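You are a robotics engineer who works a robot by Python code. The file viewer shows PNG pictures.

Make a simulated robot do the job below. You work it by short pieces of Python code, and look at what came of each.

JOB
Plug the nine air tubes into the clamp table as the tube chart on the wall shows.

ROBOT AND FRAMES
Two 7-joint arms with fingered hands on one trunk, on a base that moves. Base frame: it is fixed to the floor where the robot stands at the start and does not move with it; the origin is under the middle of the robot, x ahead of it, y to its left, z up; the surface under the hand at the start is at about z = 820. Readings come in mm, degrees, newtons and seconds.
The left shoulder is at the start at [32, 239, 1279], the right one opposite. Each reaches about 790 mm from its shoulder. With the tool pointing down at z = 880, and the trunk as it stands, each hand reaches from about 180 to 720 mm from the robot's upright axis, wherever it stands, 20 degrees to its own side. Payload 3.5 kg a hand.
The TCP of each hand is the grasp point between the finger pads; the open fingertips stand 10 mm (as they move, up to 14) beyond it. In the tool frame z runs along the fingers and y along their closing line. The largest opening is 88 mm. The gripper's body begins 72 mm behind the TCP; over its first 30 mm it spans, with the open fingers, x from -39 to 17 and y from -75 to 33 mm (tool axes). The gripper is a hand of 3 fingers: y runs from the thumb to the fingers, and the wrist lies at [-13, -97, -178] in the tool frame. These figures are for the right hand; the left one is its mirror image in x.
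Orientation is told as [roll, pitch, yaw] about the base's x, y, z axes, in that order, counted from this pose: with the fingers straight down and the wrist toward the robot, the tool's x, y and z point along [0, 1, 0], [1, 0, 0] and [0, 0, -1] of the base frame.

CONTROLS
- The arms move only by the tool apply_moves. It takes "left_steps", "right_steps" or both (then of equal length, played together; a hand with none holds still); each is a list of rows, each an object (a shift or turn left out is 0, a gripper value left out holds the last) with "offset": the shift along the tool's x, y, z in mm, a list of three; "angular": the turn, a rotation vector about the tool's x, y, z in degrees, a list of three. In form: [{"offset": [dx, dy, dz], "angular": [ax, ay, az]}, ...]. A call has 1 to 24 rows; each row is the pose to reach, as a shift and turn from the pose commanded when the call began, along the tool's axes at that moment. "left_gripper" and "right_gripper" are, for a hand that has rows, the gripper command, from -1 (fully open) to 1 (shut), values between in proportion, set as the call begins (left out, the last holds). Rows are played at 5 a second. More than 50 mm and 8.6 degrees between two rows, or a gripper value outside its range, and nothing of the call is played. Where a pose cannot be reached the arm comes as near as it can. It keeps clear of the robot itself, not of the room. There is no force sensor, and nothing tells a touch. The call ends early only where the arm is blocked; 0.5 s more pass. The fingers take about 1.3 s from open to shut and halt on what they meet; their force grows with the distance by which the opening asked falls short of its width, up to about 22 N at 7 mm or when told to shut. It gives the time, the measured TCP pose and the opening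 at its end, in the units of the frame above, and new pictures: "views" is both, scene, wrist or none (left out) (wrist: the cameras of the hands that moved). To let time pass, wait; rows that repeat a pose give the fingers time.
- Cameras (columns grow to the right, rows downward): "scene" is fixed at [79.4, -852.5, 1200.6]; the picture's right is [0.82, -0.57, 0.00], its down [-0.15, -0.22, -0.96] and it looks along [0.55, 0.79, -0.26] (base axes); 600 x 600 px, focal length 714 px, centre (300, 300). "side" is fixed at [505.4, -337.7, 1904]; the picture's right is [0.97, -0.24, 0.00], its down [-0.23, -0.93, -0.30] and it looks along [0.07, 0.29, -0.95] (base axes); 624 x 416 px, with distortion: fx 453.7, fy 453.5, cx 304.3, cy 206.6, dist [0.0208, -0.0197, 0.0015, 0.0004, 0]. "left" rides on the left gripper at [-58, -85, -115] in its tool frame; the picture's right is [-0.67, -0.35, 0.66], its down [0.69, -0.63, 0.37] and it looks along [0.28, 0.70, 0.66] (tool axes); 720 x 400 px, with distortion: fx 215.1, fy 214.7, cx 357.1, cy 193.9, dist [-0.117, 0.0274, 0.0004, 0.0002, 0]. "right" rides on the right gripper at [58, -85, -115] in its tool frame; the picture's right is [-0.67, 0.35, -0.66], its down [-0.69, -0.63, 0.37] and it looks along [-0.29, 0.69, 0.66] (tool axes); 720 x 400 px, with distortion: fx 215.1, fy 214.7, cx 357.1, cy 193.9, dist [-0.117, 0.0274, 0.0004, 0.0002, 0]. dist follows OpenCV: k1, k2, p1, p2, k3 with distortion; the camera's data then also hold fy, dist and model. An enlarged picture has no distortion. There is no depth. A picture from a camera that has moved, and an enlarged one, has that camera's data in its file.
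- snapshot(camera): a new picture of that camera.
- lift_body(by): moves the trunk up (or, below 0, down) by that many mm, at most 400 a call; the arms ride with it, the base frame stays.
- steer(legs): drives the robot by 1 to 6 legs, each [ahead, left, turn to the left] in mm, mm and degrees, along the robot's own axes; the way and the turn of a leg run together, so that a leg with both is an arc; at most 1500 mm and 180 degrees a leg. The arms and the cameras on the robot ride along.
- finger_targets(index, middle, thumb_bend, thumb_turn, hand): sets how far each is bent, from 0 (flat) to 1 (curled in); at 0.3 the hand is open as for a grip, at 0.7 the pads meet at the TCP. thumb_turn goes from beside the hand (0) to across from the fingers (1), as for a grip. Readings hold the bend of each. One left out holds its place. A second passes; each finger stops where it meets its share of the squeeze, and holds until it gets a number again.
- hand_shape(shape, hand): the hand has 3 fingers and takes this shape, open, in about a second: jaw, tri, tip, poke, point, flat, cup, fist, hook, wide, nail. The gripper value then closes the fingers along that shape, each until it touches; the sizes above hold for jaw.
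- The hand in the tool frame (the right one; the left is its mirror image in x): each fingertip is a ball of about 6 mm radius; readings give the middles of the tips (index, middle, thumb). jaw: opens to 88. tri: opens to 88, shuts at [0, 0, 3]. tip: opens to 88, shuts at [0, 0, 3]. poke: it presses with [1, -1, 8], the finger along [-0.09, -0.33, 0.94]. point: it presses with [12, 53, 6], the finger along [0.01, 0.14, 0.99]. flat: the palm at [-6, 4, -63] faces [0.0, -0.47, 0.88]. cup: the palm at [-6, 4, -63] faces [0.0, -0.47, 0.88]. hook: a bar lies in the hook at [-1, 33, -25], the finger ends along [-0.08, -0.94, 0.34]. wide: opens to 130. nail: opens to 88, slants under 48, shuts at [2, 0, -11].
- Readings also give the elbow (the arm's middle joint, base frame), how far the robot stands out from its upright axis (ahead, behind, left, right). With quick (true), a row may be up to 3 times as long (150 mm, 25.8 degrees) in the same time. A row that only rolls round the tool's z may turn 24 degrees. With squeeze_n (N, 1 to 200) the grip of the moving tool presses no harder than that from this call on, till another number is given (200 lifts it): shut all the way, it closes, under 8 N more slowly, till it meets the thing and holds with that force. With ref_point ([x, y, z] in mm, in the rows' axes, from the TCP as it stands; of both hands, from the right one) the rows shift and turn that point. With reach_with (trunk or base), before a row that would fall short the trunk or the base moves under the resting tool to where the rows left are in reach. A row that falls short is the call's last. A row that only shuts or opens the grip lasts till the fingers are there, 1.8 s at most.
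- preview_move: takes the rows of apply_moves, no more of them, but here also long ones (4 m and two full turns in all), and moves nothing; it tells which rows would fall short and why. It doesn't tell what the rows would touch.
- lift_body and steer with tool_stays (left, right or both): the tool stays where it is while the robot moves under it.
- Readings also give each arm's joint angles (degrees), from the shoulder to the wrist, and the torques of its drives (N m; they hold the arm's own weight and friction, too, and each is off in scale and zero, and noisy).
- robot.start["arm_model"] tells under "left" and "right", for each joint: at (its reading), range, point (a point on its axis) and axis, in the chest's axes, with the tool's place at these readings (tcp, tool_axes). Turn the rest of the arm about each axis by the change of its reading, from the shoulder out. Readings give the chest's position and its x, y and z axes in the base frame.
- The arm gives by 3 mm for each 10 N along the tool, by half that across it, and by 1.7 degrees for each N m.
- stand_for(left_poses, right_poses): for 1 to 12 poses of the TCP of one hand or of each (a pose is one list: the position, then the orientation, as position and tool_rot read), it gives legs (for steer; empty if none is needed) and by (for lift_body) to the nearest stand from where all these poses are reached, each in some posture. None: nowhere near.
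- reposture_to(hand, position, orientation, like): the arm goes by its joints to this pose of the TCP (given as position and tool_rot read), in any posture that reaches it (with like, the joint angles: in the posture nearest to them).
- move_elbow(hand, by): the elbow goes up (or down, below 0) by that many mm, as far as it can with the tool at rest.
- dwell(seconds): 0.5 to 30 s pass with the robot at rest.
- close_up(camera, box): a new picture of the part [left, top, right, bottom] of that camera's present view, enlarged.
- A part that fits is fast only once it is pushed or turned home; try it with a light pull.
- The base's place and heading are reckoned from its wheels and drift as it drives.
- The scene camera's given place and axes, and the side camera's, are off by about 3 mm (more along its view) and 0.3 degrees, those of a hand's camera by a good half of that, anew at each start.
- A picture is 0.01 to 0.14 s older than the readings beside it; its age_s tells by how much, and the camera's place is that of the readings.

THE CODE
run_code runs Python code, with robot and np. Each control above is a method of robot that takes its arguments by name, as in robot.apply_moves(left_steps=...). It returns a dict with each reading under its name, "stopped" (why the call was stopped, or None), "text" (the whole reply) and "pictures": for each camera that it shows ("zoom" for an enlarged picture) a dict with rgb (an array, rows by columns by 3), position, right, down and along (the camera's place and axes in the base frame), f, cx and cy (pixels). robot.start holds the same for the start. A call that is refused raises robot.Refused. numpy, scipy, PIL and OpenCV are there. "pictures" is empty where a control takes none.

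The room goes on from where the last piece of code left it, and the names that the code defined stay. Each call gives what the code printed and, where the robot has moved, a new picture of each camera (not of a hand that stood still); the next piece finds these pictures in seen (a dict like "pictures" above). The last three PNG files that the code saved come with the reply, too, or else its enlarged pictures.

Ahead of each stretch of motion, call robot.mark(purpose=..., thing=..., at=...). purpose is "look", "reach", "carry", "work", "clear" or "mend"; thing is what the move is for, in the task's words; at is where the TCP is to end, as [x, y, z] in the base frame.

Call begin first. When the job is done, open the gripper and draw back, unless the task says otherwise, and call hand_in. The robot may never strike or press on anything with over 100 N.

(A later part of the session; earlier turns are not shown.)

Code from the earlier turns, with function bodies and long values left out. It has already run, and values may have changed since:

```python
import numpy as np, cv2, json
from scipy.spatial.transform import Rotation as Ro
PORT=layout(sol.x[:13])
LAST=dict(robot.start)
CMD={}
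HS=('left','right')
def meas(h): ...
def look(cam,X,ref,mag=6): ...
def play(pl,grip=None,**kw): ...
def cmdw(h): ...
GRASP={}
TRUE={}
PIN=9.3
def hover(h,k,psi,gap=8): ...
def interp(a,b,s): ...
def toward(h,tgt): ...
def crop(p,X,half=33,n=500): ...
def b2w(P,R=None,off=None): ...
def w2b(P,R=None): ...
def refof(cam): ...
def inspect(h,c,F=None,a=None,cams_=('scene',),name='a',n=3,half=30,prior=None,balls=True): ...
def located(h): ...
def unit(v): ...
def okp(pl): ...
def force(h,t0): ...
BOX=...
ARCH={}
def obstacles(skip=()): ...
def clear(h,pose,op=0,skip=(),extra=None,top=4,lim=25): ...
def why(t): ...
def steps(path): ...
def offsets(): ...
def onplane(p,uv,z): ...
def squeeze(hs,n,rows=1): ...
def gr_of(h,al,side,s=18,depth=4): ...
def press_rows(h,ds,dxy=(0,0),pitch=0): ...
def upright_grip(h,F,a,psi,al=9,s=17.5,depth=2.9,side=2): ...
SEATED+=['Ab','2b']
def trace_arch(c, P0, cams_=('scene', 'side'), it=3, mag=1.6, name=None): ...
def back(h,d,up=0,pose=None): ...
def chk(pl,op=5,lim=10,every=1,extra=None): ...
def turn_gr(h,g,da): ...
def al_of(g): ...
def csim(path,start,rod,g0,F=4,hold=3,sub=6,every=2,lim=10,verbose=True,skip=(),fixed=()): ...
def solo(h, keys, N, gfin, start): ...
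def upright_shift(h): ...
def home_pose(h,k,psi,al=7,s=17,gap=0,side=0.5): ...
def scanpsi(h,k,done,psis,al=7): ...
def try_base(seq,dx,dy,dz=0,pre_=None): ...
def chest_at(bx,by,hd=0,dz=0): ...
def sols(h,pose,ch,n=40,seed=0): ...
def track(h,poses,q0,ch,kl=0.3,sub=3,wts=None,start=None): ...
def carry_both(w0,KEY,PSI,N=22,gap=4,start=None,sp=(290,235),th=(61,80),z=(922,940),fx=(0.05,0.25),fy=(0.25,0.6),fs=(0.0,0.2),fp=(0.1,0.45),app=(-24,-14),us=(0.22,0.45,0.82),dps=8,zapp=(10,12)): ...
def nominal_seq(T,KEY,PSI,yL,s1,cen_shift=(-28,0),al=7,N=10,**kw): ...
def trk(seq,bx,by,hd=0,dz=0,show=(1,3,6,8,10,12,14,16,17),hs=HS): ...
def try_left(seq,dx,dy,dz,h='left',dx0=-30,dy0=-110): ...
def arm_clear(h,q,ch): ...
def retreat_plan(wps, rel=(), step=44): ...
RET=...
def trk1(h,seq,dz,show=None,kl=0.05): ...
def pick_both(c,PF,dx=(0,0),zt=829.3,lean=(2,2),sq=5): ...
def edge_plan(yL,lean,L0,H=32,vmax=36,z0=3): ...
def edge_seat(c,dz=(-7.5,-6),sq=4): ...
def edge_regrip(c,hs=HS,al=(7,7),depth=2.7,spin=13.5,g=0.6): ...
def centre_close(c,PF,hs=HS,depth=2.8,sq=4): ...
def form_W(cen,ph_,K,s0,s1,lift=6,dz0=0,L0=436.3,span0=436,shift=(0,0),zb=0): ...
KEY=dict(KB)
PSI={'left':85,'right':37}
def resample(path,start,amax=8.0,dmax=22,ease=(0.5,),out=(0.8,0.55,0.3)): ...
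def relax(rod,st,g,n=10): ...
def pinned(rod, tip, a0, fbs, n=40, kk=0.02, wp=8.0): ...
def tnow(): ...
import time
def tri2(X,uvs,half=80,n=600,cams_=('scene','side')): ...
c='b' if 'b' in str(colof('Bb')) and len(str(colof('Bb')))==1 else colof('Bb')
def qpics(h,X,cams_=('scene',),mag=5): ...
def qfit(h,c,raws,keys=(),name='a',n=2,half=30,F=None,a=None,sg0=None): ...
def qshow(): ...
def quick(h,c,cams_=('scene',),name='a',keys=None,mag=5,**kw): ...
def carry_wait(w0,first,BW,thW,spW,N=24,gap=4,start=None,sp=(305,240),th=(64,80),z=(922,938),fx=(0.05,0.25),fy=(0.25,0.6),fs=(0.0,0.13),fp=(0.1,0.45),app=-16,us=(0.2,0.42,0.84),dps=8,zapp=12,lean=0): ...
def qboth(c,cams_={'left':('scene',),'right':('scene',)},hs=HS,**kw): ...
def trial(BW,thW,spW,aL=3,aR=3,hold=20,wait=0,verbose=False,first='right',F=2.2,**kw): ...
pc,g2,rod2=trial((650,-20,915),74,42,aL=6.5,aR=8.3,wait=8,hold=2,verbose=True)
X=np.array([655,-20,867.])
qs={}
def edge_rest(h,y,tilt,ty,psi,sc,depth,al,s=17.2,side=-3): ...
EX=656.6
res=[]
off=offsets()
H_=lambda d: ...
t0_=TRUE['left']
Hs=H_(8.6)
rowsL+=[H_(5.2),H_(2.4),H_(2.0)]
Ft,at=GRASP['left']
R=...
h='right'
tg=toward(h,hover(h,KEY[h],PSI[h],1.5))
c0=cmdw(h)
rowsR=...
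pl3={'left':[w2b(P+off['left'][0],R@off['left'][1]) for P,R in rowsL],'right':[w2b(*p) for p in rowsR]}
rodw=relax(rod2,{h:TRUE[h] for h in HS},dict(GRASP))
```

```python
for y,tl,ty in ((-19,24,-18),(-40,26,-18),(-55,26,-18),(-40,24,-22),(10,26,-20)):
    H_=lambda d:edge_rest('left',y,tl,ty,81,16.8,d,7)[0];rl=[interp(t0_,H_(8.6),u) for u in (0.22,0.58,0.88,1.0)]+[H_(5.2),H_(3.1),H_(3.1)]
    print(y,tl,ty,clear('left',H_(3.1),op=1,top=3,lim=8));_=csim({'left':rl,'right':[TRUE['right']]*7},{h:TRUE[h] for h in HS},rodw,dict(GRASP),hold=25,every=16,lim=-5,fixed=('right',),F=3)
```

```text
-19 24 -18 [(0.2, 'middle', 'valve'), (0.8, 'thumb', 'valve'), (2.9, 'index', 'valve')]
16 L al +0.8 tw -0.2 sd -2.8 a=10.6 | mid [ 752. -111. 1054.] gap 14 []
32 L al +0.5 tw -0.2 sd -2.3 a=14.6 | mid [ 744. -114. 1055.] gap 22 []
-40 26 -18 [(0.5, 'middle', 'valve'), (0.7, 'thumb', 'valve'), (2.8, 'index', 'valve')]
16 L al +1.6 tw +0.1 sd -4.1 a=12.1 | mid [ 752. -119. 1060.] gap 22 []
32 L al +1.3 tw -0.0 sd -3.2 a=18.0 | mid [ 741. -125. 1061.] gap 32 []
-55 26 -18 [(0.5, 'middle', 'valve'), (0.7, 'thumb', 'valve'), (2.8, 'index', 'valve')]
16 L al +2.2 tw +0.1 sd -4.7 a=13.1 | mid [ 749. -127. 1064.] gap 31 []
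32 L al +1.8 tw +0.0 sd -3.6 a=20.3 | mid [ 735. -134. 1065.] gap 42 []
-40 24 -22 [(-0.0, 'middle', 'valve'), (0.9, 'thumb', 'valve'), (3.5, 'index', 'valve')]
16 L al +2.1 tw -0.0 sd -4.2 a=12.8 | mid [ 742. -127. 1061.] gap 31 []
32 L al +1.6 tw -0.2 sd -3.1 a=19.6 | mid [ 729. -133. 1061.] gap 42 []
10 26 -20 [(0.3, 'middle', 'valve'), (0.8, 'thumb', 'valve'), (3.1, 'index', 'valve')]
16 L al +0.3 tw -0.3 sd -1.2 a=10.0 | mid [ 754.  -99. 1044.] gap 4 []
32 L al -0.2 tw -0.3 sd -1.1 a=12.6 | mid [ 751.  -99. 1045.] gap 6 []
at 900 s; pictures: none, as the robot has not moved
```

```python
for y,tl,ty,psi in ((-19,13,-14,84),(-19,16,-14,83),(-10,18,-16,83),(-19,18,-12,82)):
    H_=lambda d:edge_rest('left',y,tl,ty,psi,17,d,7)[0];rl=[interp(t0_,H_(8.6),u) for u in (0.22,0.58,0.88,1.0)]+[H_(5.2),H_(3.6),H_(3.6)]
    print(y,tl,ty,clear('left',H_(3.1),op=1,top=4,lim=25));_=csim({'left':rl,'right':[TRUE['right']]*7},{h:TRUE[h] for h in HS},rodw,dict(GRASP),hold=35,every=42,lim=-5,fixed=('right',),F=3)
```

```text
-19 13 -14 [(-0.6, 'middle', 'valve'), (0.1, 'thumb', 'valve'), (2.6, 'index', 'valve')]
42 L al -0.3 tw -0.8 sd -0.7 a=12.6 | mid [ 729. -119. 1054.] gap 36 []
-19 16 -14 [(-0.3, 'middle', 'valve'), (0.3, 'thumb', 'valve'), (2.5, 'index', 'valve')]
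42 L al -0.2 tw -0.7 sd -1.0 a=13.4 | mid [ 733. -117. 1054.] gap 32 []
-10 18 -16 [(-0.1, 'middle', 'valve'), (0.3, 'thumb', 'valve'), (2.8, 'index', 'valve')]
42 L al -0.2 tw -0.6 sd -1.0 a=13.3 | mid [ 736. -113. 1052.] gap 27 []
-19 18 -12 [(-0.1, 'middle', 'valve'), (0.4, 'thumb', 'valve'), (2.1, 'index', 'valve')]
42 L al -0.3 tw -0.6 sd -1.0 a=12.6 | mid [ 740. -112. 1054.] gap 25 []
at 900 s; pictures: none, as the robot has not moved
```

```python
H_=lambda d:edge_rest('left',-19,19,-11,82,17,d,7)[0]
rowsL=[interp(t0_,H_(8.6),u) for u in (0.22,0.58,0.88,1.0)]+[H_(5.2),H_(2.4),H_(1.8)]
for P,R in rowsL[:4]:
    F=P+R@(Ft+[0,0,0.4]);a=R@at;S_=np.arange(-9,25.1,1.);C=F+S_[:,None]*a;q=np.c_[EX-C[:,0],C[:,2]-867.4];d=np.linalg.norm(np.maximum(q,0),axis=1)-np.where(S_<0,2.2,6.4);print(round(d.min(),1),end=' ')
pl3={'left':[w2b(P+off['left'][0],R@off['left'][1]) for P,R in rowsL],'right':[w2b(*p) for p in rowsR]}
ok,t=okp(pl3);print(why(t))
if ok:
    robot.mark(purpose='work',thing='plug into the blue ring of clamp 3',at=[float(v) for v in rowsR[-1][0]])
    T0={h:np.array(LAST[h+'_joint torques']) for h in HS}
    play(pl3,squeeze_n=4)
    GRASP['left']=gr_of('left',7,-3,17.2,4)
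    Q=qboth(c,{'right':('scene','side'),'left':('scene','side')},hs=('right','left'));qshow()
    print(force('right',T0['right']))
```

```text
7.3 4.9 3.0 2.0 ok
  right score 69/80 rings 0 {'right': 29, 'scene': 19, 'side': 32} off [-0.4 -0.  -0.   0.   0.   0. ] sd [0.22 0.18 0.24 0.11 0.14]
    s 14.8 yz [-0.1  4.3] alpha 6.2 side -2.1 | tip [ 0.39  0.36 -2.37] tilt [1.9 1. ] open 6.7 t 901.8
  left score 68/80 rings 0 {'left': 27, 'scene': 19, 'side': 34} off [ 0.1 -0.2 -0.   0.   0.   0. ] sd [0.2  0.23 0.25 0.13 0.15]
    s 17.1 yz [0.2 5.4] alpha 8.3 side -1.1 | tip [-81.76  24.1  -22.95] tilt [17.4 -8.2] open 7.0 t 901.8
[ 1.1  0.  -4.7]
at 902 s; pictures: scene, right, left, side, b.png, a.png
```

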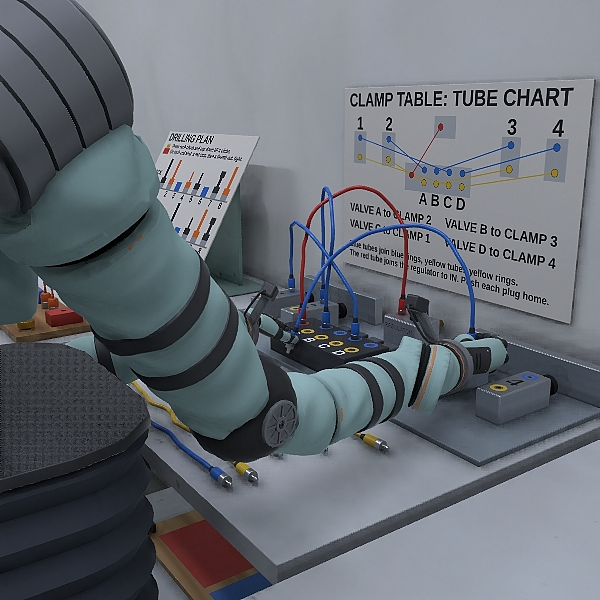

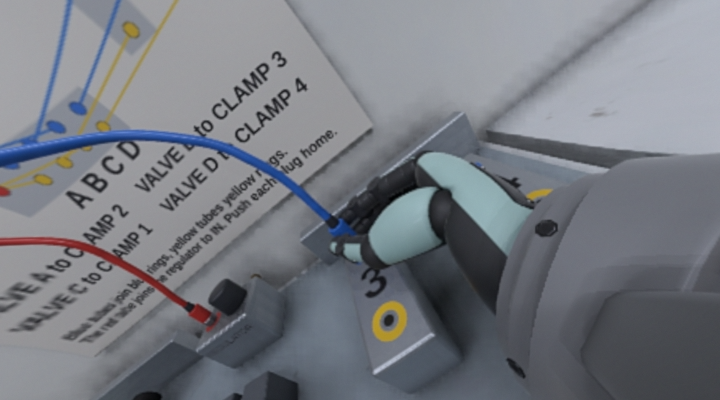

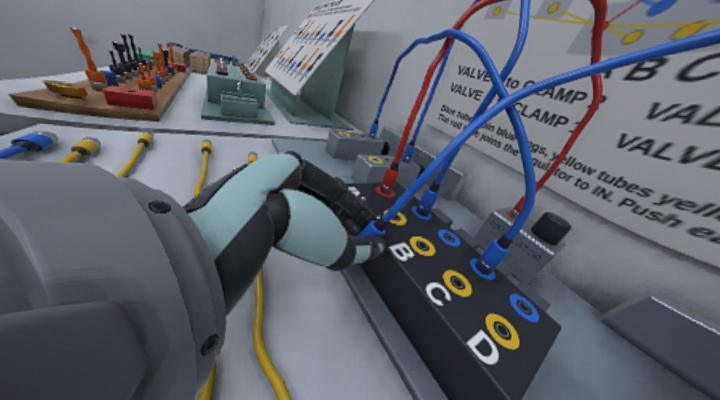

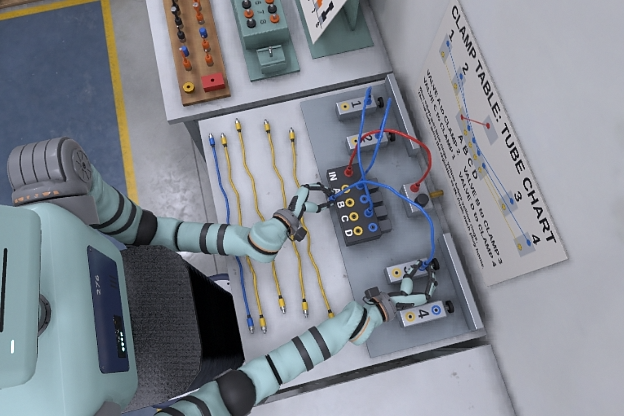

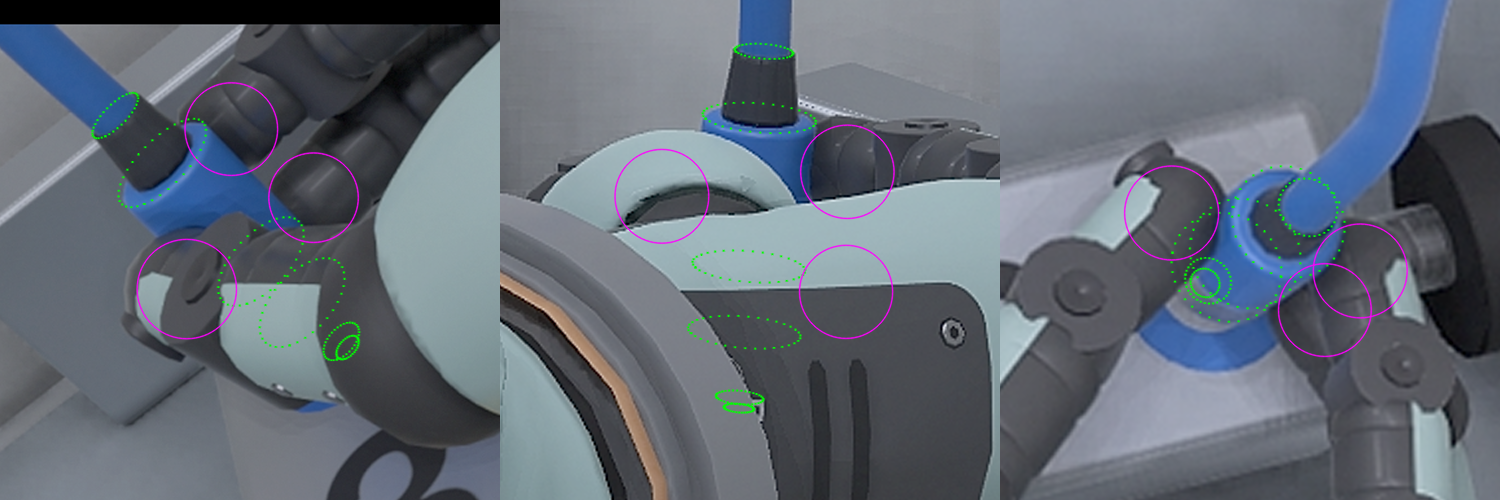

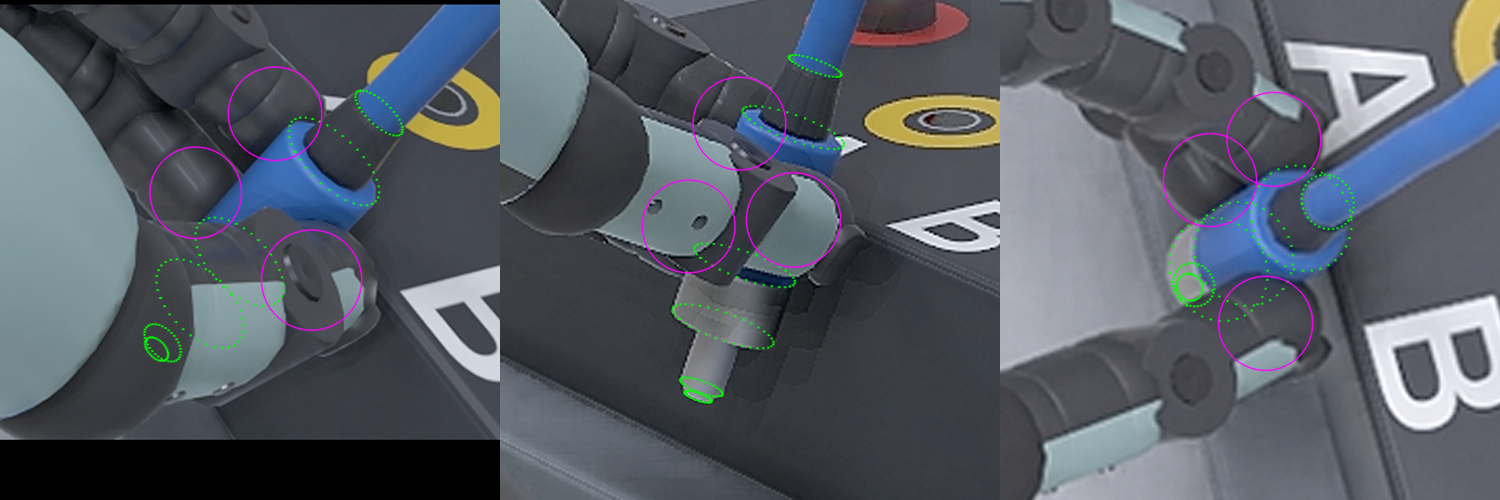

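```python
h='right';robot.mark(purpose='work',thing='push the plug home in the blue ring of clamp 3',at=[float(v) for v in cmdw(h)[0]-[0,0,15]])
squeeze((h,),17)
play({h:press_rows(h,[4,8.5,12.5,15,16],dxy=np.clip(upright_shift(h),-1,1)*0.7)})
Q=qboth(c,{'right':('scene','side')},hs=('right',));qshow();print(force('right',T0['right']),Q[h]['F']-PORT['3b'])
```

```text
squeeze 17 right open 6.1 tips [[1.8, 8.0, 3.5], [-9.5, 9.8, 2.6], [0.3, -9.6, 3.3]] pos [804.4, -227.8, 891.1] [('right_bend', [0.67, 0.66, 0.67, 1.0])] time_s: 902.4
  right score 63/80 rings 0 {'right': 31, 'scene': 24, 'side': 25} off [ 0.1 -0.5 -0.1  0.   0.   0. ] sd [0.22 0.18 0.24 0.11 0.17]
    s 11.3 yz [-1.1  4.3] alpha 8.0 side -5.5 | tip [ 0.84  0.2  -9.38] tilt [-2.3  1.4] open 5.4 t 904.1
[  6.8   2.8 -16.2] [ 0.47  0.42 -0.09]
at 904 s; pictures: scene, right, side, b.png
```

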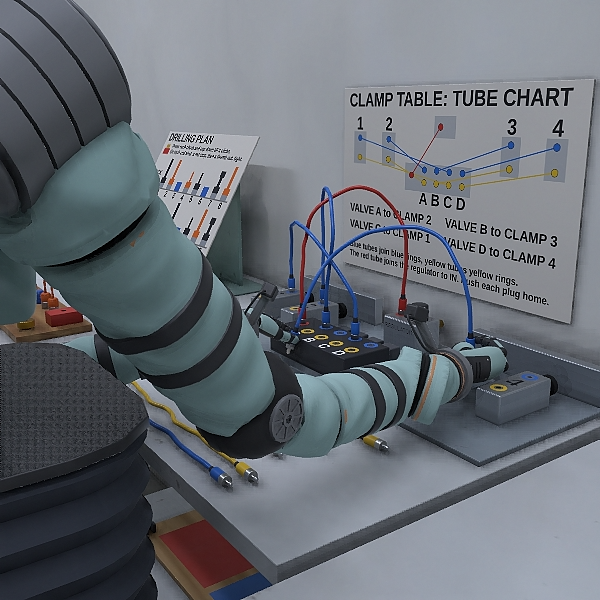

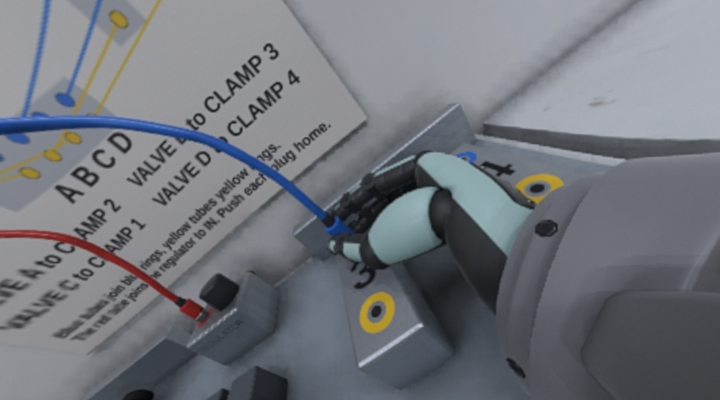

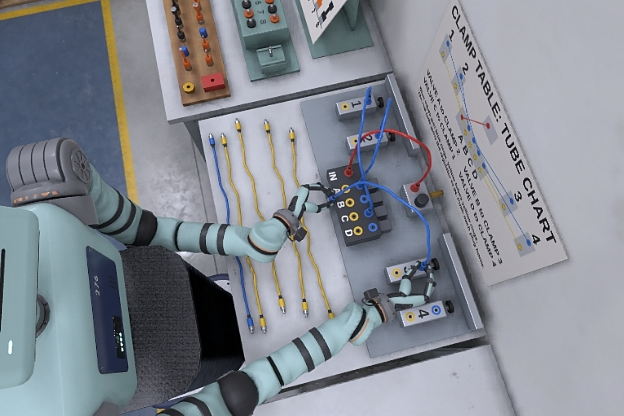

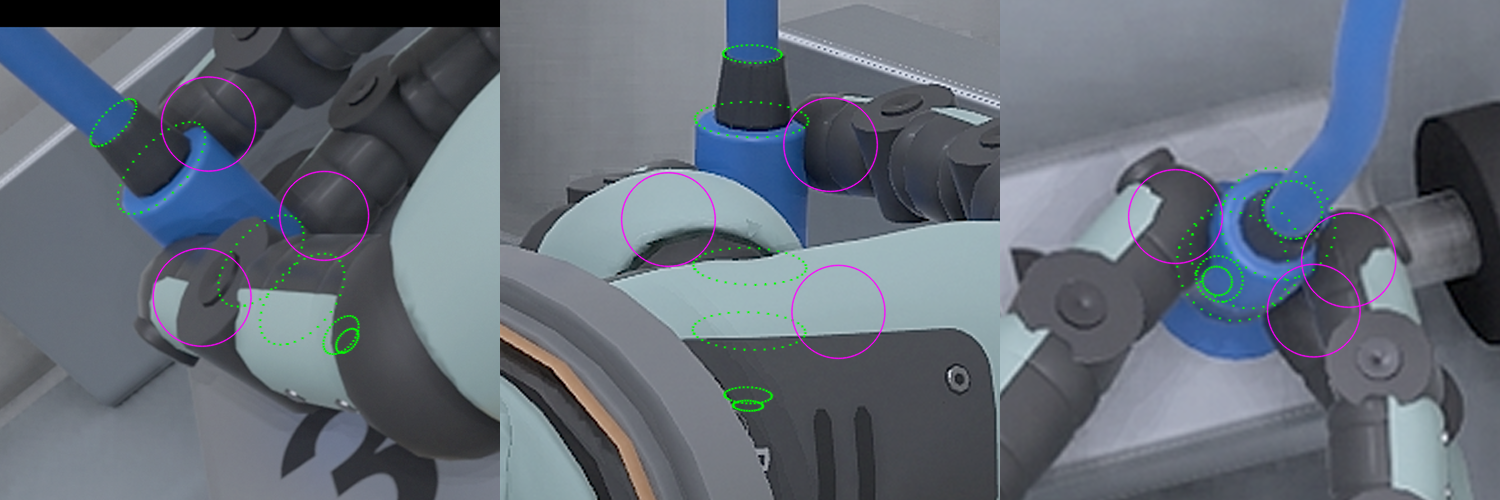

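```python
robot.mark(purpose='work',thing='light pull on the plug in clamp 3',at=[float(v) for v in cmdw(h)[0]+[0,0,15]])
play({h:press_rows(h,[-6,-11,-14.5])})
Q=qboth(c,{'right':('scene','side')},hs=('right',));print(force('right',T0['right']),Q[h]['F']-PORT['3b'])
inspect('left',c,cams_=('scene','side'),name='a');qshow();print(LAST['left_fingertips'],offsets()['left'][0],RET)
```

```text
right score 55/67 rings 0 {'right': 28, 'scene': 13, 'side': 26} off [-0.4  0.1 -0.   0.   0.   0.1] sd [0.25 0.19 0.25 0.12 0.22]
    s 19.2 yz [-0.7  4.7] alpha 4.9 side -2.1 | tip [ 0.17  0.13 -9.  ] tilt [2.9 1.9] open 5.1 t 905.2
[ 0.7 -0.8  1.2] [0.64 0.44 0.28]
  pnp left 11 d [-0.79  0.4   0.12  0.05 -0.03 -0.28] rms 0.22
  left score 63/79 {'left': 27, 'scene': 19, 'side': 33} off [ 0.03  0.03 -0.07 -0.01  0.04 -0.  ] sd [0.19 0.21 0.23 0.14 0.15]
    F [646.75 -15.22 852.54] a [ 0.24 -0.15  0.96] | s at TCP 17.4 yz [-0.05  4.37] alpha 12.0 side -1.9
[[-5.1, 10.7, 4.1], [8.6, 9.4, 3.1], [-0.2, -10.6, 2.6]] [ 2.38 -0.19  0.28] {'left': [(array([787.81, 244.56, 901.84]), array([[-0.05,  0.81,  0.59],
       [ 0.1 ,  0.59, -0.8 ],
       [-0.99,  0.02, -0.1 ]])), (array([735., 190., 935.]), array([[ 0.  ,  0.96,  0.28],
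       [ 0.37,  0.26, -0.89],
       [-0.93,  0.1 , -0.36]])), (array([650., 205., 935.]), array([[ 0.  ,  0.98, -0.21],
       [ 0.74, -0.14, -0.65],
       [-0.67, -0.15, -0.73]])), (array([585., 218., 928.]), array([[ 0.  ,  1.  , -0.09],
       [ 0.98, -0.02, -0.21],
       [-0.21, -0.09, -0.97]])), (array([560., 222., 925.]), array([[ 0.,  1.,  0.],
       [ 1.,  0.,  0.],
       [ 0.,  0., -1.]]))], 'right': [(array([ 678.67, -112.19,  915.45]), array([[ 0.12,  0.59,  0.8 ],
       [ 0.1 , -0.81,  0.58],
       [ 0.99,  0.01, -0.16]])), (array([ 630., -115.,  930.]), array([[ 0.  ,  0.88,  0.47],
       [ 0.34, -0.44,  0.83],
       [ 0.94,  0.16, -0.3 ]])), (array([ 585., -135.,  932.]), array([[ 0.  ,  0.99, -0.14],
       [ 0.77,  0.09,  0.64],
       [ 0.64, -0.11, -0.76]])), (array([ 540., -142.,  928.]), array([[ 0.  ,  1.  , -0.09],
       [ 0.98,  0.02,  0.21],
       [ 0.21, -0.09, -0.97]])), (array([ 520., -142.,  925.]), array([[ 0.,  1.,  0.],
       [ 1.,  0.,  0.],
       [ 0.,  0., -1.]]))]}
at 905 s; pictures: scene, right, side, a.png, b.png
```

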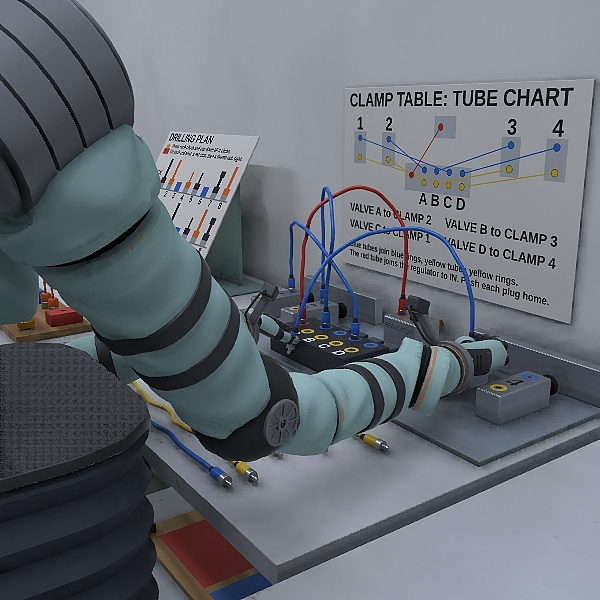

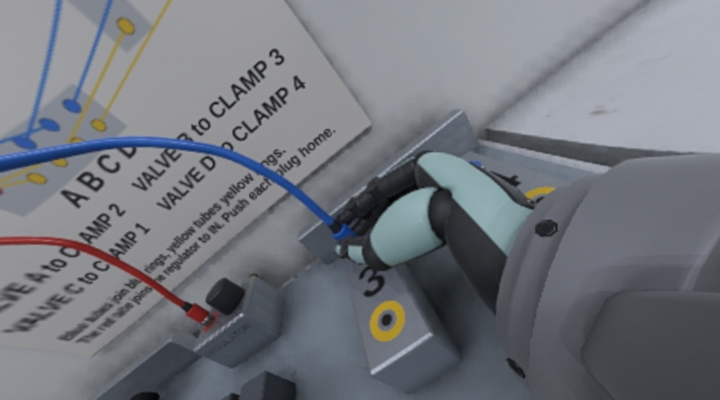

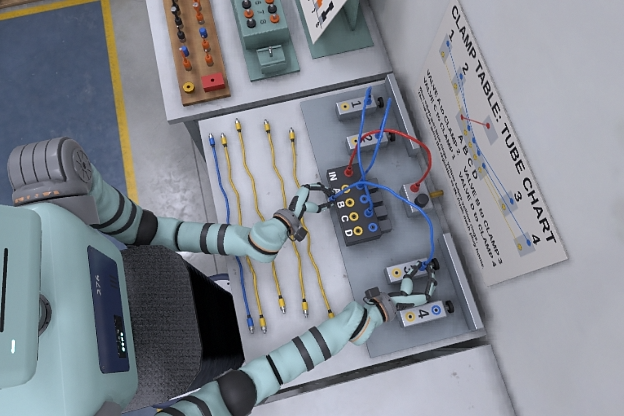

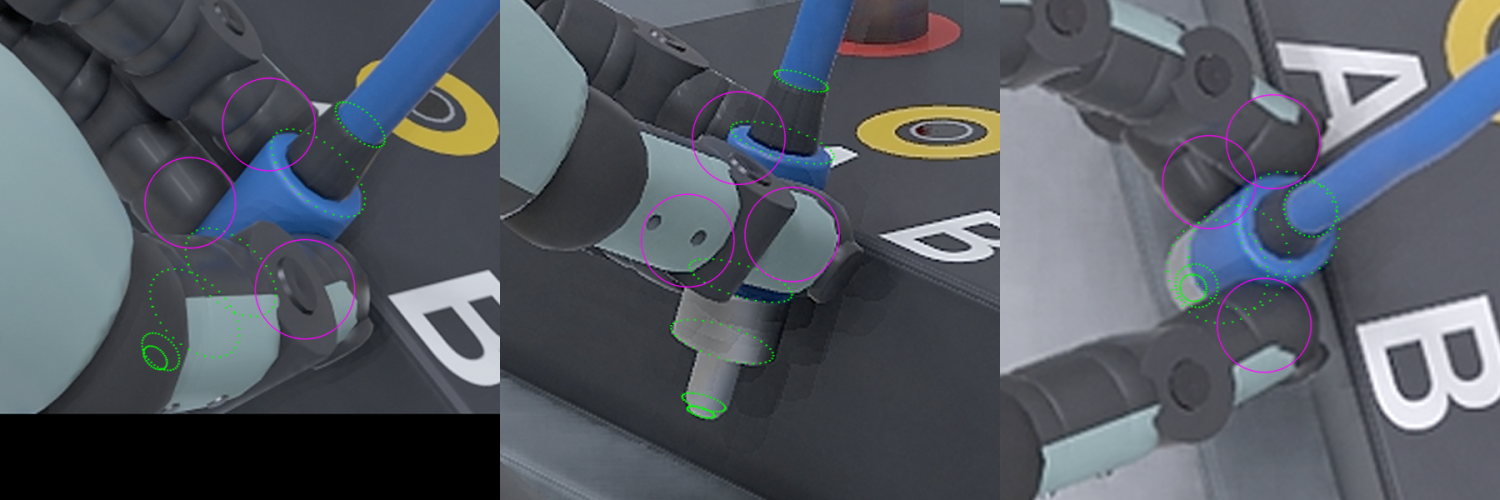

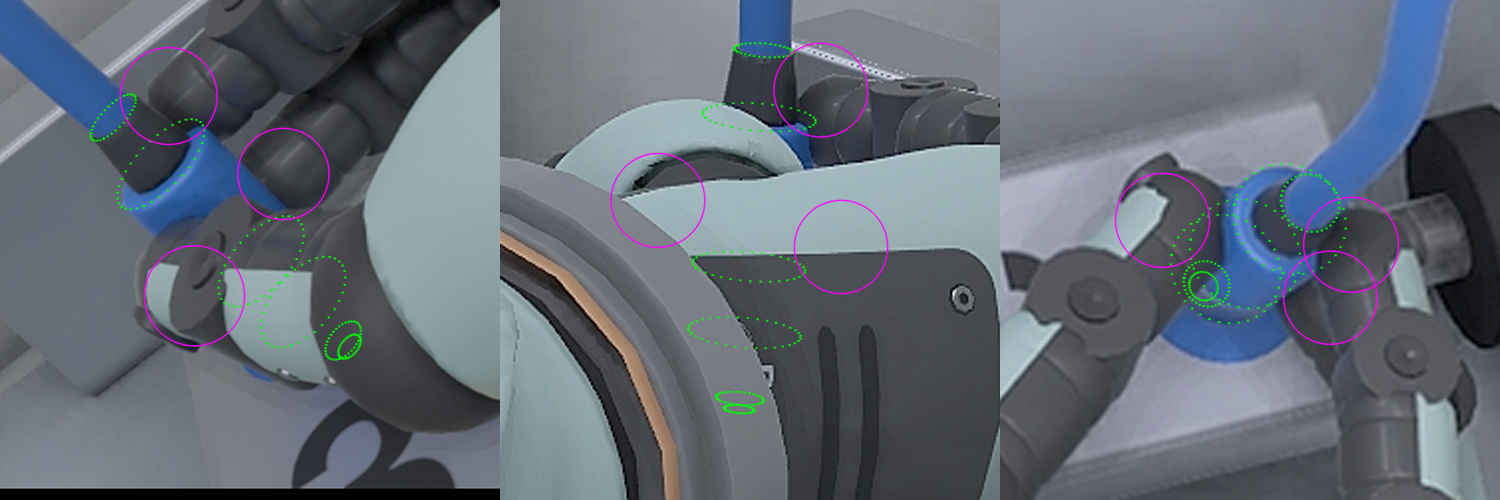

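```python
print(offsets()['right'][0])
res=[]
for tilt in (14,20,26):
  for ty in (-4,-10,-16):
    for psi in (82,86,90,94):
      for sc in (3,5,7,9,11):
        cl=clear('left',edge_rest('left',-18,tilt,ty,psi,sc,3.3,2,side=-2)[0],op=1,top=3,lim=12);res.append((cl[0][0],tilt,ty,psi,sc,[(x[0],x[1][:3],x[2][:3]) for x in cl]))
for sc in (3,5,7,9,11):
    for r_ in sorted([r for r in res if r[4]==sc],key=lambda r:-r[0])[:3]: print(r_)
```

```text
[ 0.14  1.36 -0.75]
(4.9, 14, -16, 94, 3, [(4.9, 'mid', 'val'), (6.3, 'thu', 'val')])
(4.9, 20, -16, 94, 3, [(4.9, 'mid', 'val'), (6.3, 'thu', 'val')])
(4.9, 26, -16, 94, 3, [(4.9, 'mid', 'val'), (6.4, 'thu', 'val')])
(3.1, 14, -16, 94, 5, [(3.1, 'mid', 'val'), (4.7, 'thu', 'val')])
(3.1, 20, -16, 94, 5, [(3.1, 'mid', 'val'), (4.7, 'thu', 'val')])
(3.1, 26, -16, 94, 5, [(3.1, 'mid', 'val'), (4.7, 'thu', 'val')])
(1.4, 14, -16, 94, 7, [(1.4, 'mid', 'val'), (3.2, 'thu', 'val')])
(1.4, 20, -16, 94, 7, [(1.4, 'mid', 'val'), (3.1, 'thu', 'val')])
(1.4, 26, -16, 94, 7, [(1.4, 'mid', 'val'), (3.1, 'thu', 'val')])
(0.1, 26, -16, 94, 9, [(0.1, 'mid', 'val'), (1.6, 'thu', 'val'), (10.8, 'ind', 'val')])
(0.0, 20, -16, 94, 9, [(0.0, 'mid', 'val'), (1.7, 'thu', 'val'), (10.8, 'ind', 'val')])
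(-0.1, 14, -16, 94, 9, [(-0.1, 'mid', 'val'), (1.7, 'thu', 'val'), (10.8, 'ind', 'val')])
(0.0, 26, -4, 94, 11, [(0.0, 'mid', 'val'), (2.3, 'thu', 'val'), (7.5, 'ind', 'val')])
(-0.2, 20, -4, 94, 11, [(-0.2, 'mid', 'val'), (2.5, 'thu', 'val'), (7.5, 'ind', 'val')])
(-0.2, 26, -10, 94, 11, [(-0.2, 'mid', 'val'), (1.1, 'thu', 'val'), (8.3, 'ind', 'val')])
at 905 s; pictures: none, as the robot has not moved
```

```python
Hf=lambda d:edge_rest('left',-18,24,-11,86,13,d,2,s=17.4,side=-2)[0]
oL=np.array([0.3,0.3,0.7]);c0=cmdw('left');cR=off['left'][1]
tl=[(Hf(d)[0]+oL,Hf(d)[1]@cR) for d in (6.0,3.2,1.5,1.3)]
rowsL=[interp(c0,tl[0],0.55)]+tl
print([ (p[0]-c0[0]).round(1).tolist() for p in rowsL],np.degrees(Ro.from_matrix(tl[0][1]@c0[1].T).as_rotvec()).round(1),clear('left',Hf(3.4),op=1,top=3,lim=8),(Hf(6.0)[0]-TRUE['left'][0]).round(1))
pl4={'left':[w2b(*p) for p in rowsL],'right':press_rows('right',[-2.5,-5,-5.5,-5.5,-5.5])};ok,t=okp(pl4);print(why(t))
if ok:
    play(pl4)
    GRASP['left']=gr_of('left',5,-2,17.4,3.7)
    Q=qboth(c,{'right':('scene','side'),'left':('scene','side')},hs=('right','left'));qshow();print(force('right',T0['right']),Q['right']['F']-PORT['3b'],offsets()['right'][0])
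```

```text
[[-1.1, 0.0, 3.2], [-2.0, 0.0, 5.9], [0.5, -0.0, 4.7], [2.1, -0.1, 3.9], [2.2, -0.1, 3.8]] [ 1.6 -0.8  3.2] [(-1.0, 'middle', 'valve'), (0.1, 'thumb', 'valve'), (6.3, 'index', 'valve')] [ 0.1 -0.5  5.5]
ok
  right score 47/54 rings 0 {'right': 27, 'scene': 9, 'side': 18} off [-0.3  0.  -0.   0.   0.   0. ] sd [0.34 0.22 0.26 0.18 0.4 ]
    s 22.4 yz [-0.7  4.8] alpha 5.8 side -4.6 | tip [ 0.51 -0.09 -8.93] tilt [0.3 2.9] open 4.6 t 906.6
  left score 69/82 rings 0 {'left': 28, 'scene': 18, 'side': 36} off [-0.   0.2  0.  -0.  -0.  -0. ] sd [0.2  0.23 0.25 0.12 0.15]
    s 16.9 yz [-0.9  3. ] alpha 1.9 side 1.4 | tip [-82.66  21.79 -17.78] tilt [23.5 -6.6] open 8.8 t 906.6
[-0.2 -0.7  5.2] [0.56 0.39 0.35] [1.17 1.01 1.41]
at 907 s; pictures: scene, right, left, side, b.png, a.png
```

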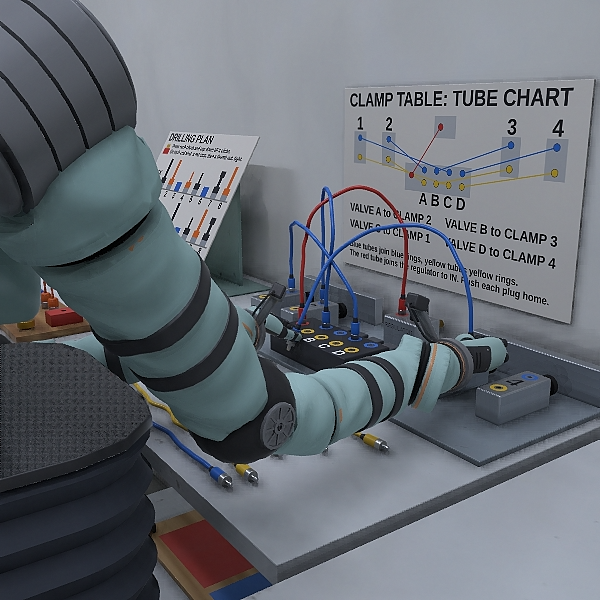

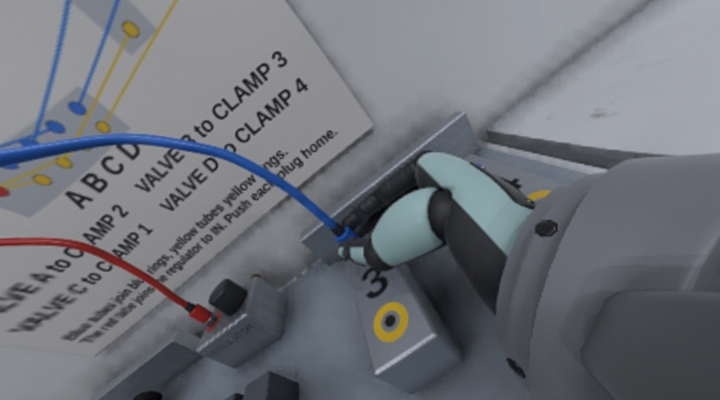

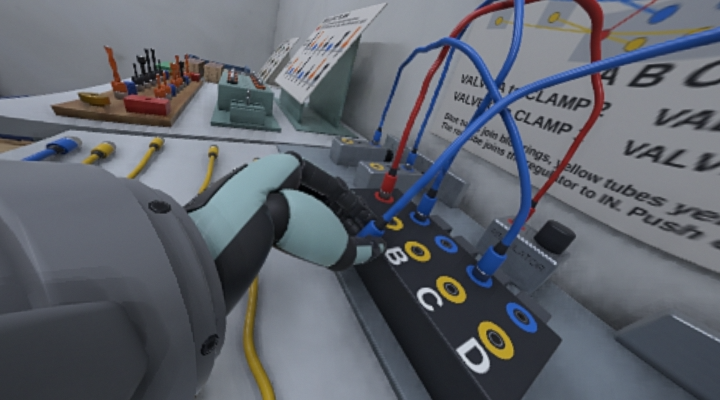

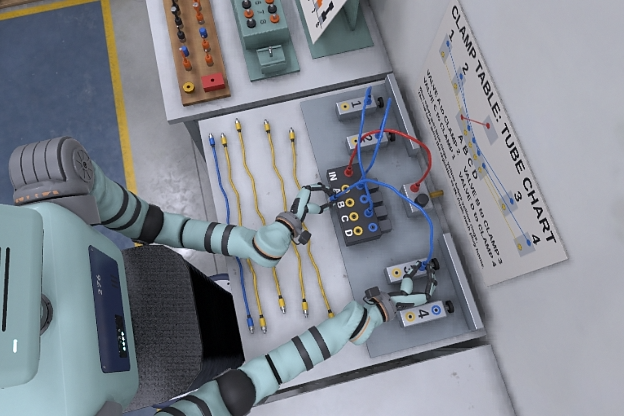

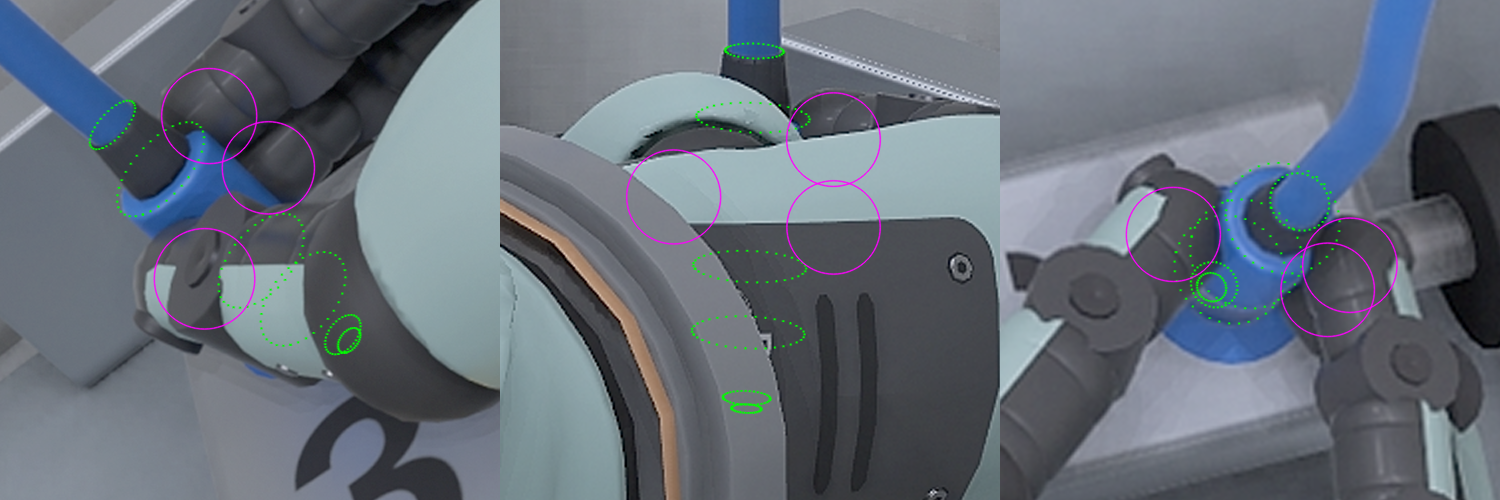

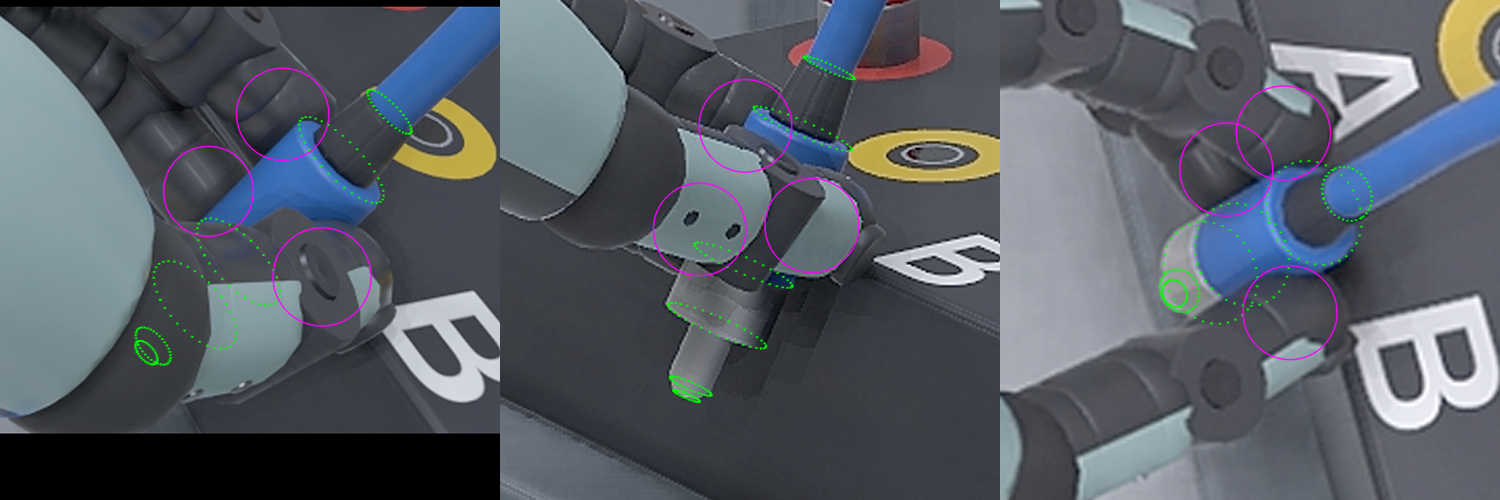

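```python
SEATED.append('3b') if '3b' not in SEATED else None
Qc=trace_arch('b',ARCH['C1b'],name='c');print((Qc-ARCH['C1b']).round()[[16,18,20,22]],Qc[16:].round().tolist())
inspect('left',c,cams_=('scene','side'),name='a');print(LAST['left_fingertips'],offsets()['left'][0])
```

```text
[[-0.  3.  5.]
 [ 0.  3.  9.]
 [ 1.  2.  8.]
 [ 0.  0.  3.]] [[709.0, 11.0, 1009.0], [712.0, -7.0, 1008.0], [715.0, -23.0, 1002.0], [717.0, -37.0, 991.0], [717.0, -47.0, 974.0], [718.0, -57.0, 956.0], [722.0, -67.0, 938.0], [725.0, -73.0, 920.0], [725.0, -74.0, 901.0]]
  pnp left 11 d [-0.37 -0.28  0.68  0.06 -0.04 -0.13] rms 0.27
  left score 70/81 {'left': 28, 'scene': 18, 'side': 35} off [ 0.   -0.07 -0.02  0.06  0.03  0.02] sd [0.19 0.21 0.22 0.13 0.15]
    F [645.9  -17.13 858.23] a [ 0.41 -0.11  0.9 ] | s at TCP 17.1 yz [-0.56  3.46] alpha 1.8 side 1.6
[[-5.1, 10.2, 3.1], [8.6, 9.4, 3.1], [-0.2, -10.6, 2.6]] [1.83 0.7  0.  ]
at 907 s; pictures: c.png, a.png
```

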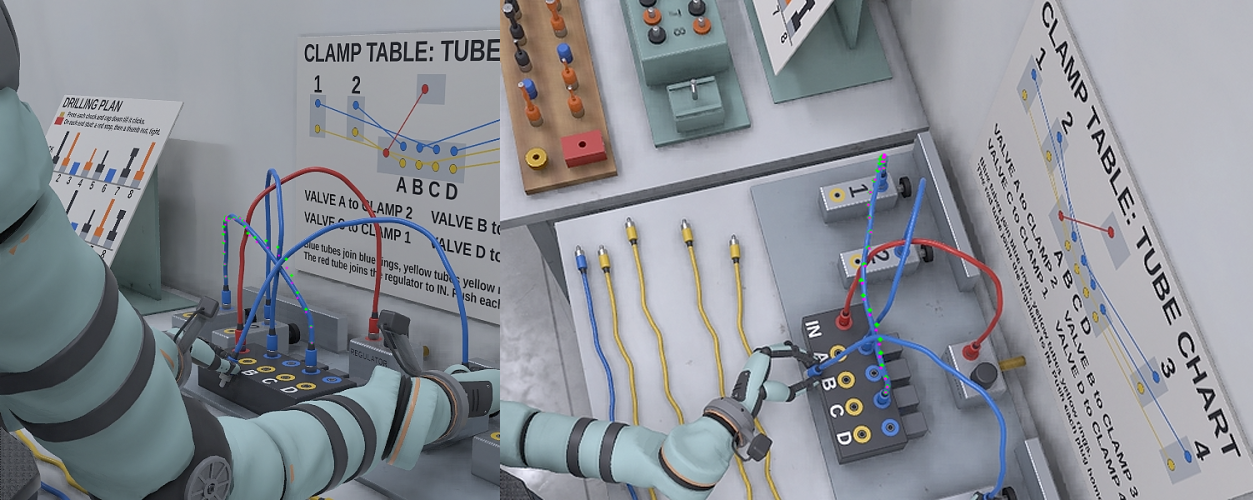

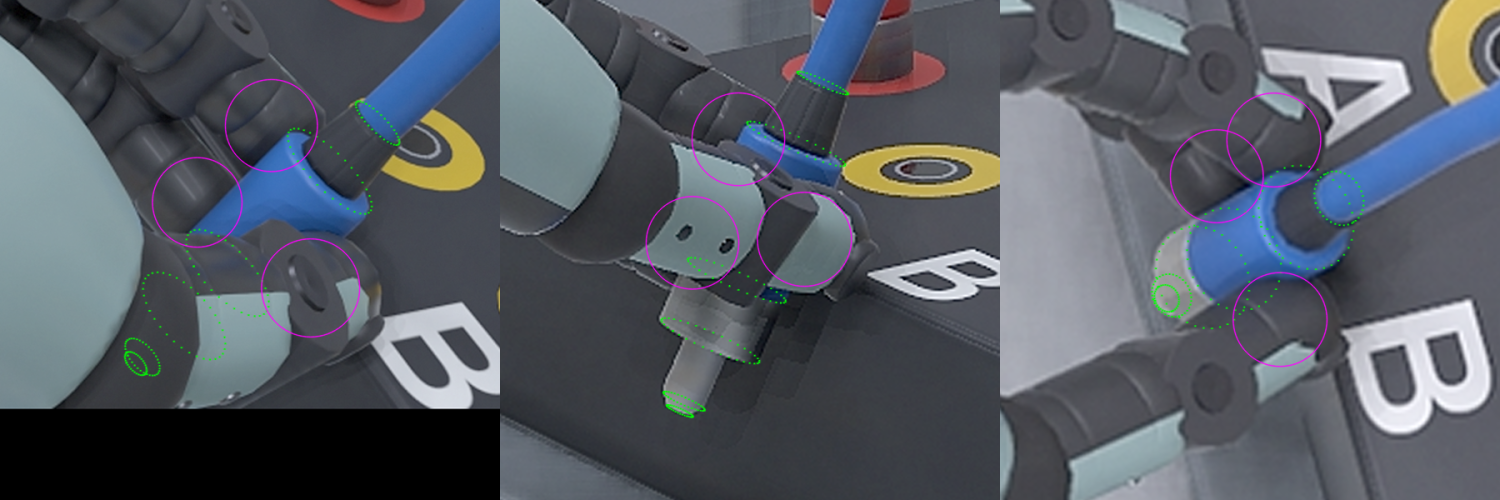

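```python
ARCH['C1b']=Qc;Ob0=obstacles();sh=lambda P,d:P+np.outer(np.clip((P[:,2]-905)/70,0,1),[d,0,0])
def obst_with(d): return np.vstack([sh(v[:,:3],d) if k=='tube C1b' else v[:,:3] for k,v in obstacles().items() if k.startswith('tube')])
stS={'left':TRUE['left'],'right':home_pose('right','3b',38,al=7,s=17)};gS={'left':GRASP['left'],'right':gr_of('right',7,0.5,17,3.2)}
def left_to(tx,aF,gap=3.5,N=11):
    gfin=turn_gr('left',GRASP['left'],aF-al_of(GRASP['left']));aE=unit(np.array([np.tan(np.radians(tx)),-0.02,1]));BE=PORT['Bb']+[0,0,gap]+(PIN+34)*aE
    return solo('left',[(0.10,(655.5,-20.5,893),(0.40,-0.11,0.9),86),(0.42,(659,-27,919),(0.17,-0.1,1),85),(0.75,BE+[-25,2,6],(aE[0]*0.7,-0.04,1),85),(1,BE,aE,85)],N,gfin,TRUE['left']),gfin
for d,tx,aF in ((6,-6,7),(6,-9,9),(0,-6,7),(10,-6,7)):
    ps,gfin=left_to(tx,aF);rodS=relax(rodw,stS,gS,n=30);rodS.obst=obst_with(d);print('shift',d,'tilt',tx,'pitch %.1f'%np.degrees(np.arcsin(-ps[-1][1][2,2])))
    g3,rod3,o3=csim({'left':ps,'right':[stS['right']]*len(ps)},stS,rodS,gS,hold=20,sub=3,every=100,fixed=('right',),verbose=False)
    print('  a',[round(al_of(o['g']['left']),1) for o in o3[::3]],' mom',[round(o['al']['left'],1) for o in o3[::3]])
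ps,gfin=left_to(-6,7)
for i,p in enumerate(ps):
    g=turn_gr('left',GRASP['left'],(al_of(gfin)-al_of(GRASP['left']))*(i+1)/len(ps));F=p[0]+p[1]@g[0];a=p[1]@g[1];S_=np.arange(-9.3,25.1,1.);C=F+S_[:,None]*a;q=np.c_[EX-C[:,0],C[:,2]-867.4];d=np.linalg.norm(np.maximum(q,0),axis=1)-np.where(S_<0,np.minimum(2.2,S_+9.3),6.4)
    print(i,(F-PIN*a).round(1),'plug %.1f'%d.min(),clear('left',p,op=1,top=2,lim=10))
print(steps({'left':[TRUE['left']]+ps}))
```

```text
shift 6 tilt -6 pitch 1.1
  a [1.8, 1.3, 0.9, 1.4, 3.1, 4.4, 5.5, 6.3, 7.0, 7.6, 8.0]  mom [np.float64(-0.9), np.float64(-2.4), np.float64(-1.0), np.float64(7.3), np.float64(4.2), np.float64(3.0), np.float64(2.1), np.float64(1.3), np.float64(0.7), np.float64(0.2), np.float64(-0.1)]
shift 6 tilt -9 pitch 0.1
  a [1.8, 1.3, 0.9, 1.1, 2.5, 3.5, 4.3, 4.9, 5.5, 5.9, 6.2]  mom [np.float64(-0.8), np.float64(-2.3), np.float64(-1.2), np.float64(5.5), np.float64(3.2), np.float64(2.3), np.float64(1.6), np.float64(1.0), np.float64(0.5), np.float64(0.1), np.float64(-0.1)]
shift 0 tilt -6 pitch 1.1
  a [1.8, 1.3, 0.9, 2.2, 4.8, 6.8, 8.4, 9.7, 10.8, 11.6, 12.3]  mom [np.float64(-0.8), np.float64(-2.4), np.float64(-1.0), np.float64(10.2), np.float64(6.4), np.float64(4.7), np.float64(3.2), np.float64(2.0), np.float64(1.1), np.float64(0.2), np.float64(-0.3)]
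shift 10 tilt -6 pitch 1.1
  a [1.8, 1.3, 0.9, 1.0, 2.1, 2.9, 3.6, 4.1, 4.6, 4.9, 5.2]  mom [np.float64(-0.9), np.float64(-2.4), np.float64(-1.0), np.float64(4.0), np.float64(2.6), np.float64(1.9), np.float64(1.3), np.float64(0.8), np.float64(0.4), np.float64(0.1), np.float64(-0.1)]
0 [639.1 -15.7 851.8] plug 3.2 [(1.7, 'middle', 'valve'), (3.3, 'thumb', 'valve')]
1 [639.6 -16.1 857.5] plug 5.9 [(4.2, 'middle', 'valve'), (9.2, 'thumb', 'valve')]
2 [643.5 -18.3 867.1] plug 7.4 []
3 [648.7 -21.2 875.1] plug 10.3 []
4 [655.8 -24.4 876.5] plug 9.1 []
5 [670.  -28.7 876.5] plug 9.1 []
6 [687.2 -32.8 876.7] plug 9.3 []
7 [701.6 -35.3 876.8] plug 9.4 []
8 [712.7 -36.8 874.8] plug 7.4 []
9 [720.7 -37.6 872.4] plug 5.0 []
10 [724.8 -37.7 871. ] plug 3.6 [(7.3, 'middle', 'plug Ab'), (8.7, 'palm', 'valve')]
{'left': (np.float64(15.7), np.float64(4.1))}
at 907 s; pictures: none, as the robot has not moved
```

```python
ps,gfin=left_to(-2,5)
c0=cmdw('left');oL=np.array([0.4,0.4,0.8]);rowsL=[w2b(P+oL,R@cR) for P,R in ps]
P,R=cmdw('right');r0=(P-[0,0,3],R)
rowsR=[r0,back('right',1,0.5,r0),back('right',7,3,r0),back('right',18,8,r0),back('right',30,13,r0),back('right',40,17,r0),back('right',46,20,r0),back('right',48,21,r0)];rowsR+=[rowsR[-1]]*(len(ps)-len(rowsR))
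pl5={'left':rowsL,'right':[w2b(*p) for p in rowsR]};ok,t=okp(pl5);print(why(t),steps({h:[CMD[h]]+pl5[h] for h in HS}));chk({'right':pl5['right'][2:]},op=4,lim=6)
if ok:
    robot.mark(purpose='carry',thing='the blue tube to valve B, blue ring',at=[float(v) for v in rowsL[-1][0]])
    GRASP['left']=gfin
    play(pl5,grip={'right':0.57})
    t0=time.time();P,R=b2w(*meas('left'));raws=qpics('left',P+R@(gfin[0]+8*gfin[1]),('scene','side'),5);t1=time.time()
    Q=qfit('left',c,raws,keys=['Bb','By'],n=1);print(t1-t0,time.time()-t1);qshow()
```

```text
r6 body 9.0 {'left': (np.float64(16.6), np.float64(4.3)), 'right': (np.float64(13.0), np.float64(0.0))}
  right [(0, (2.1, 'middle', 'plug 3b'))]
at 907 s; pictures: scene, side
```

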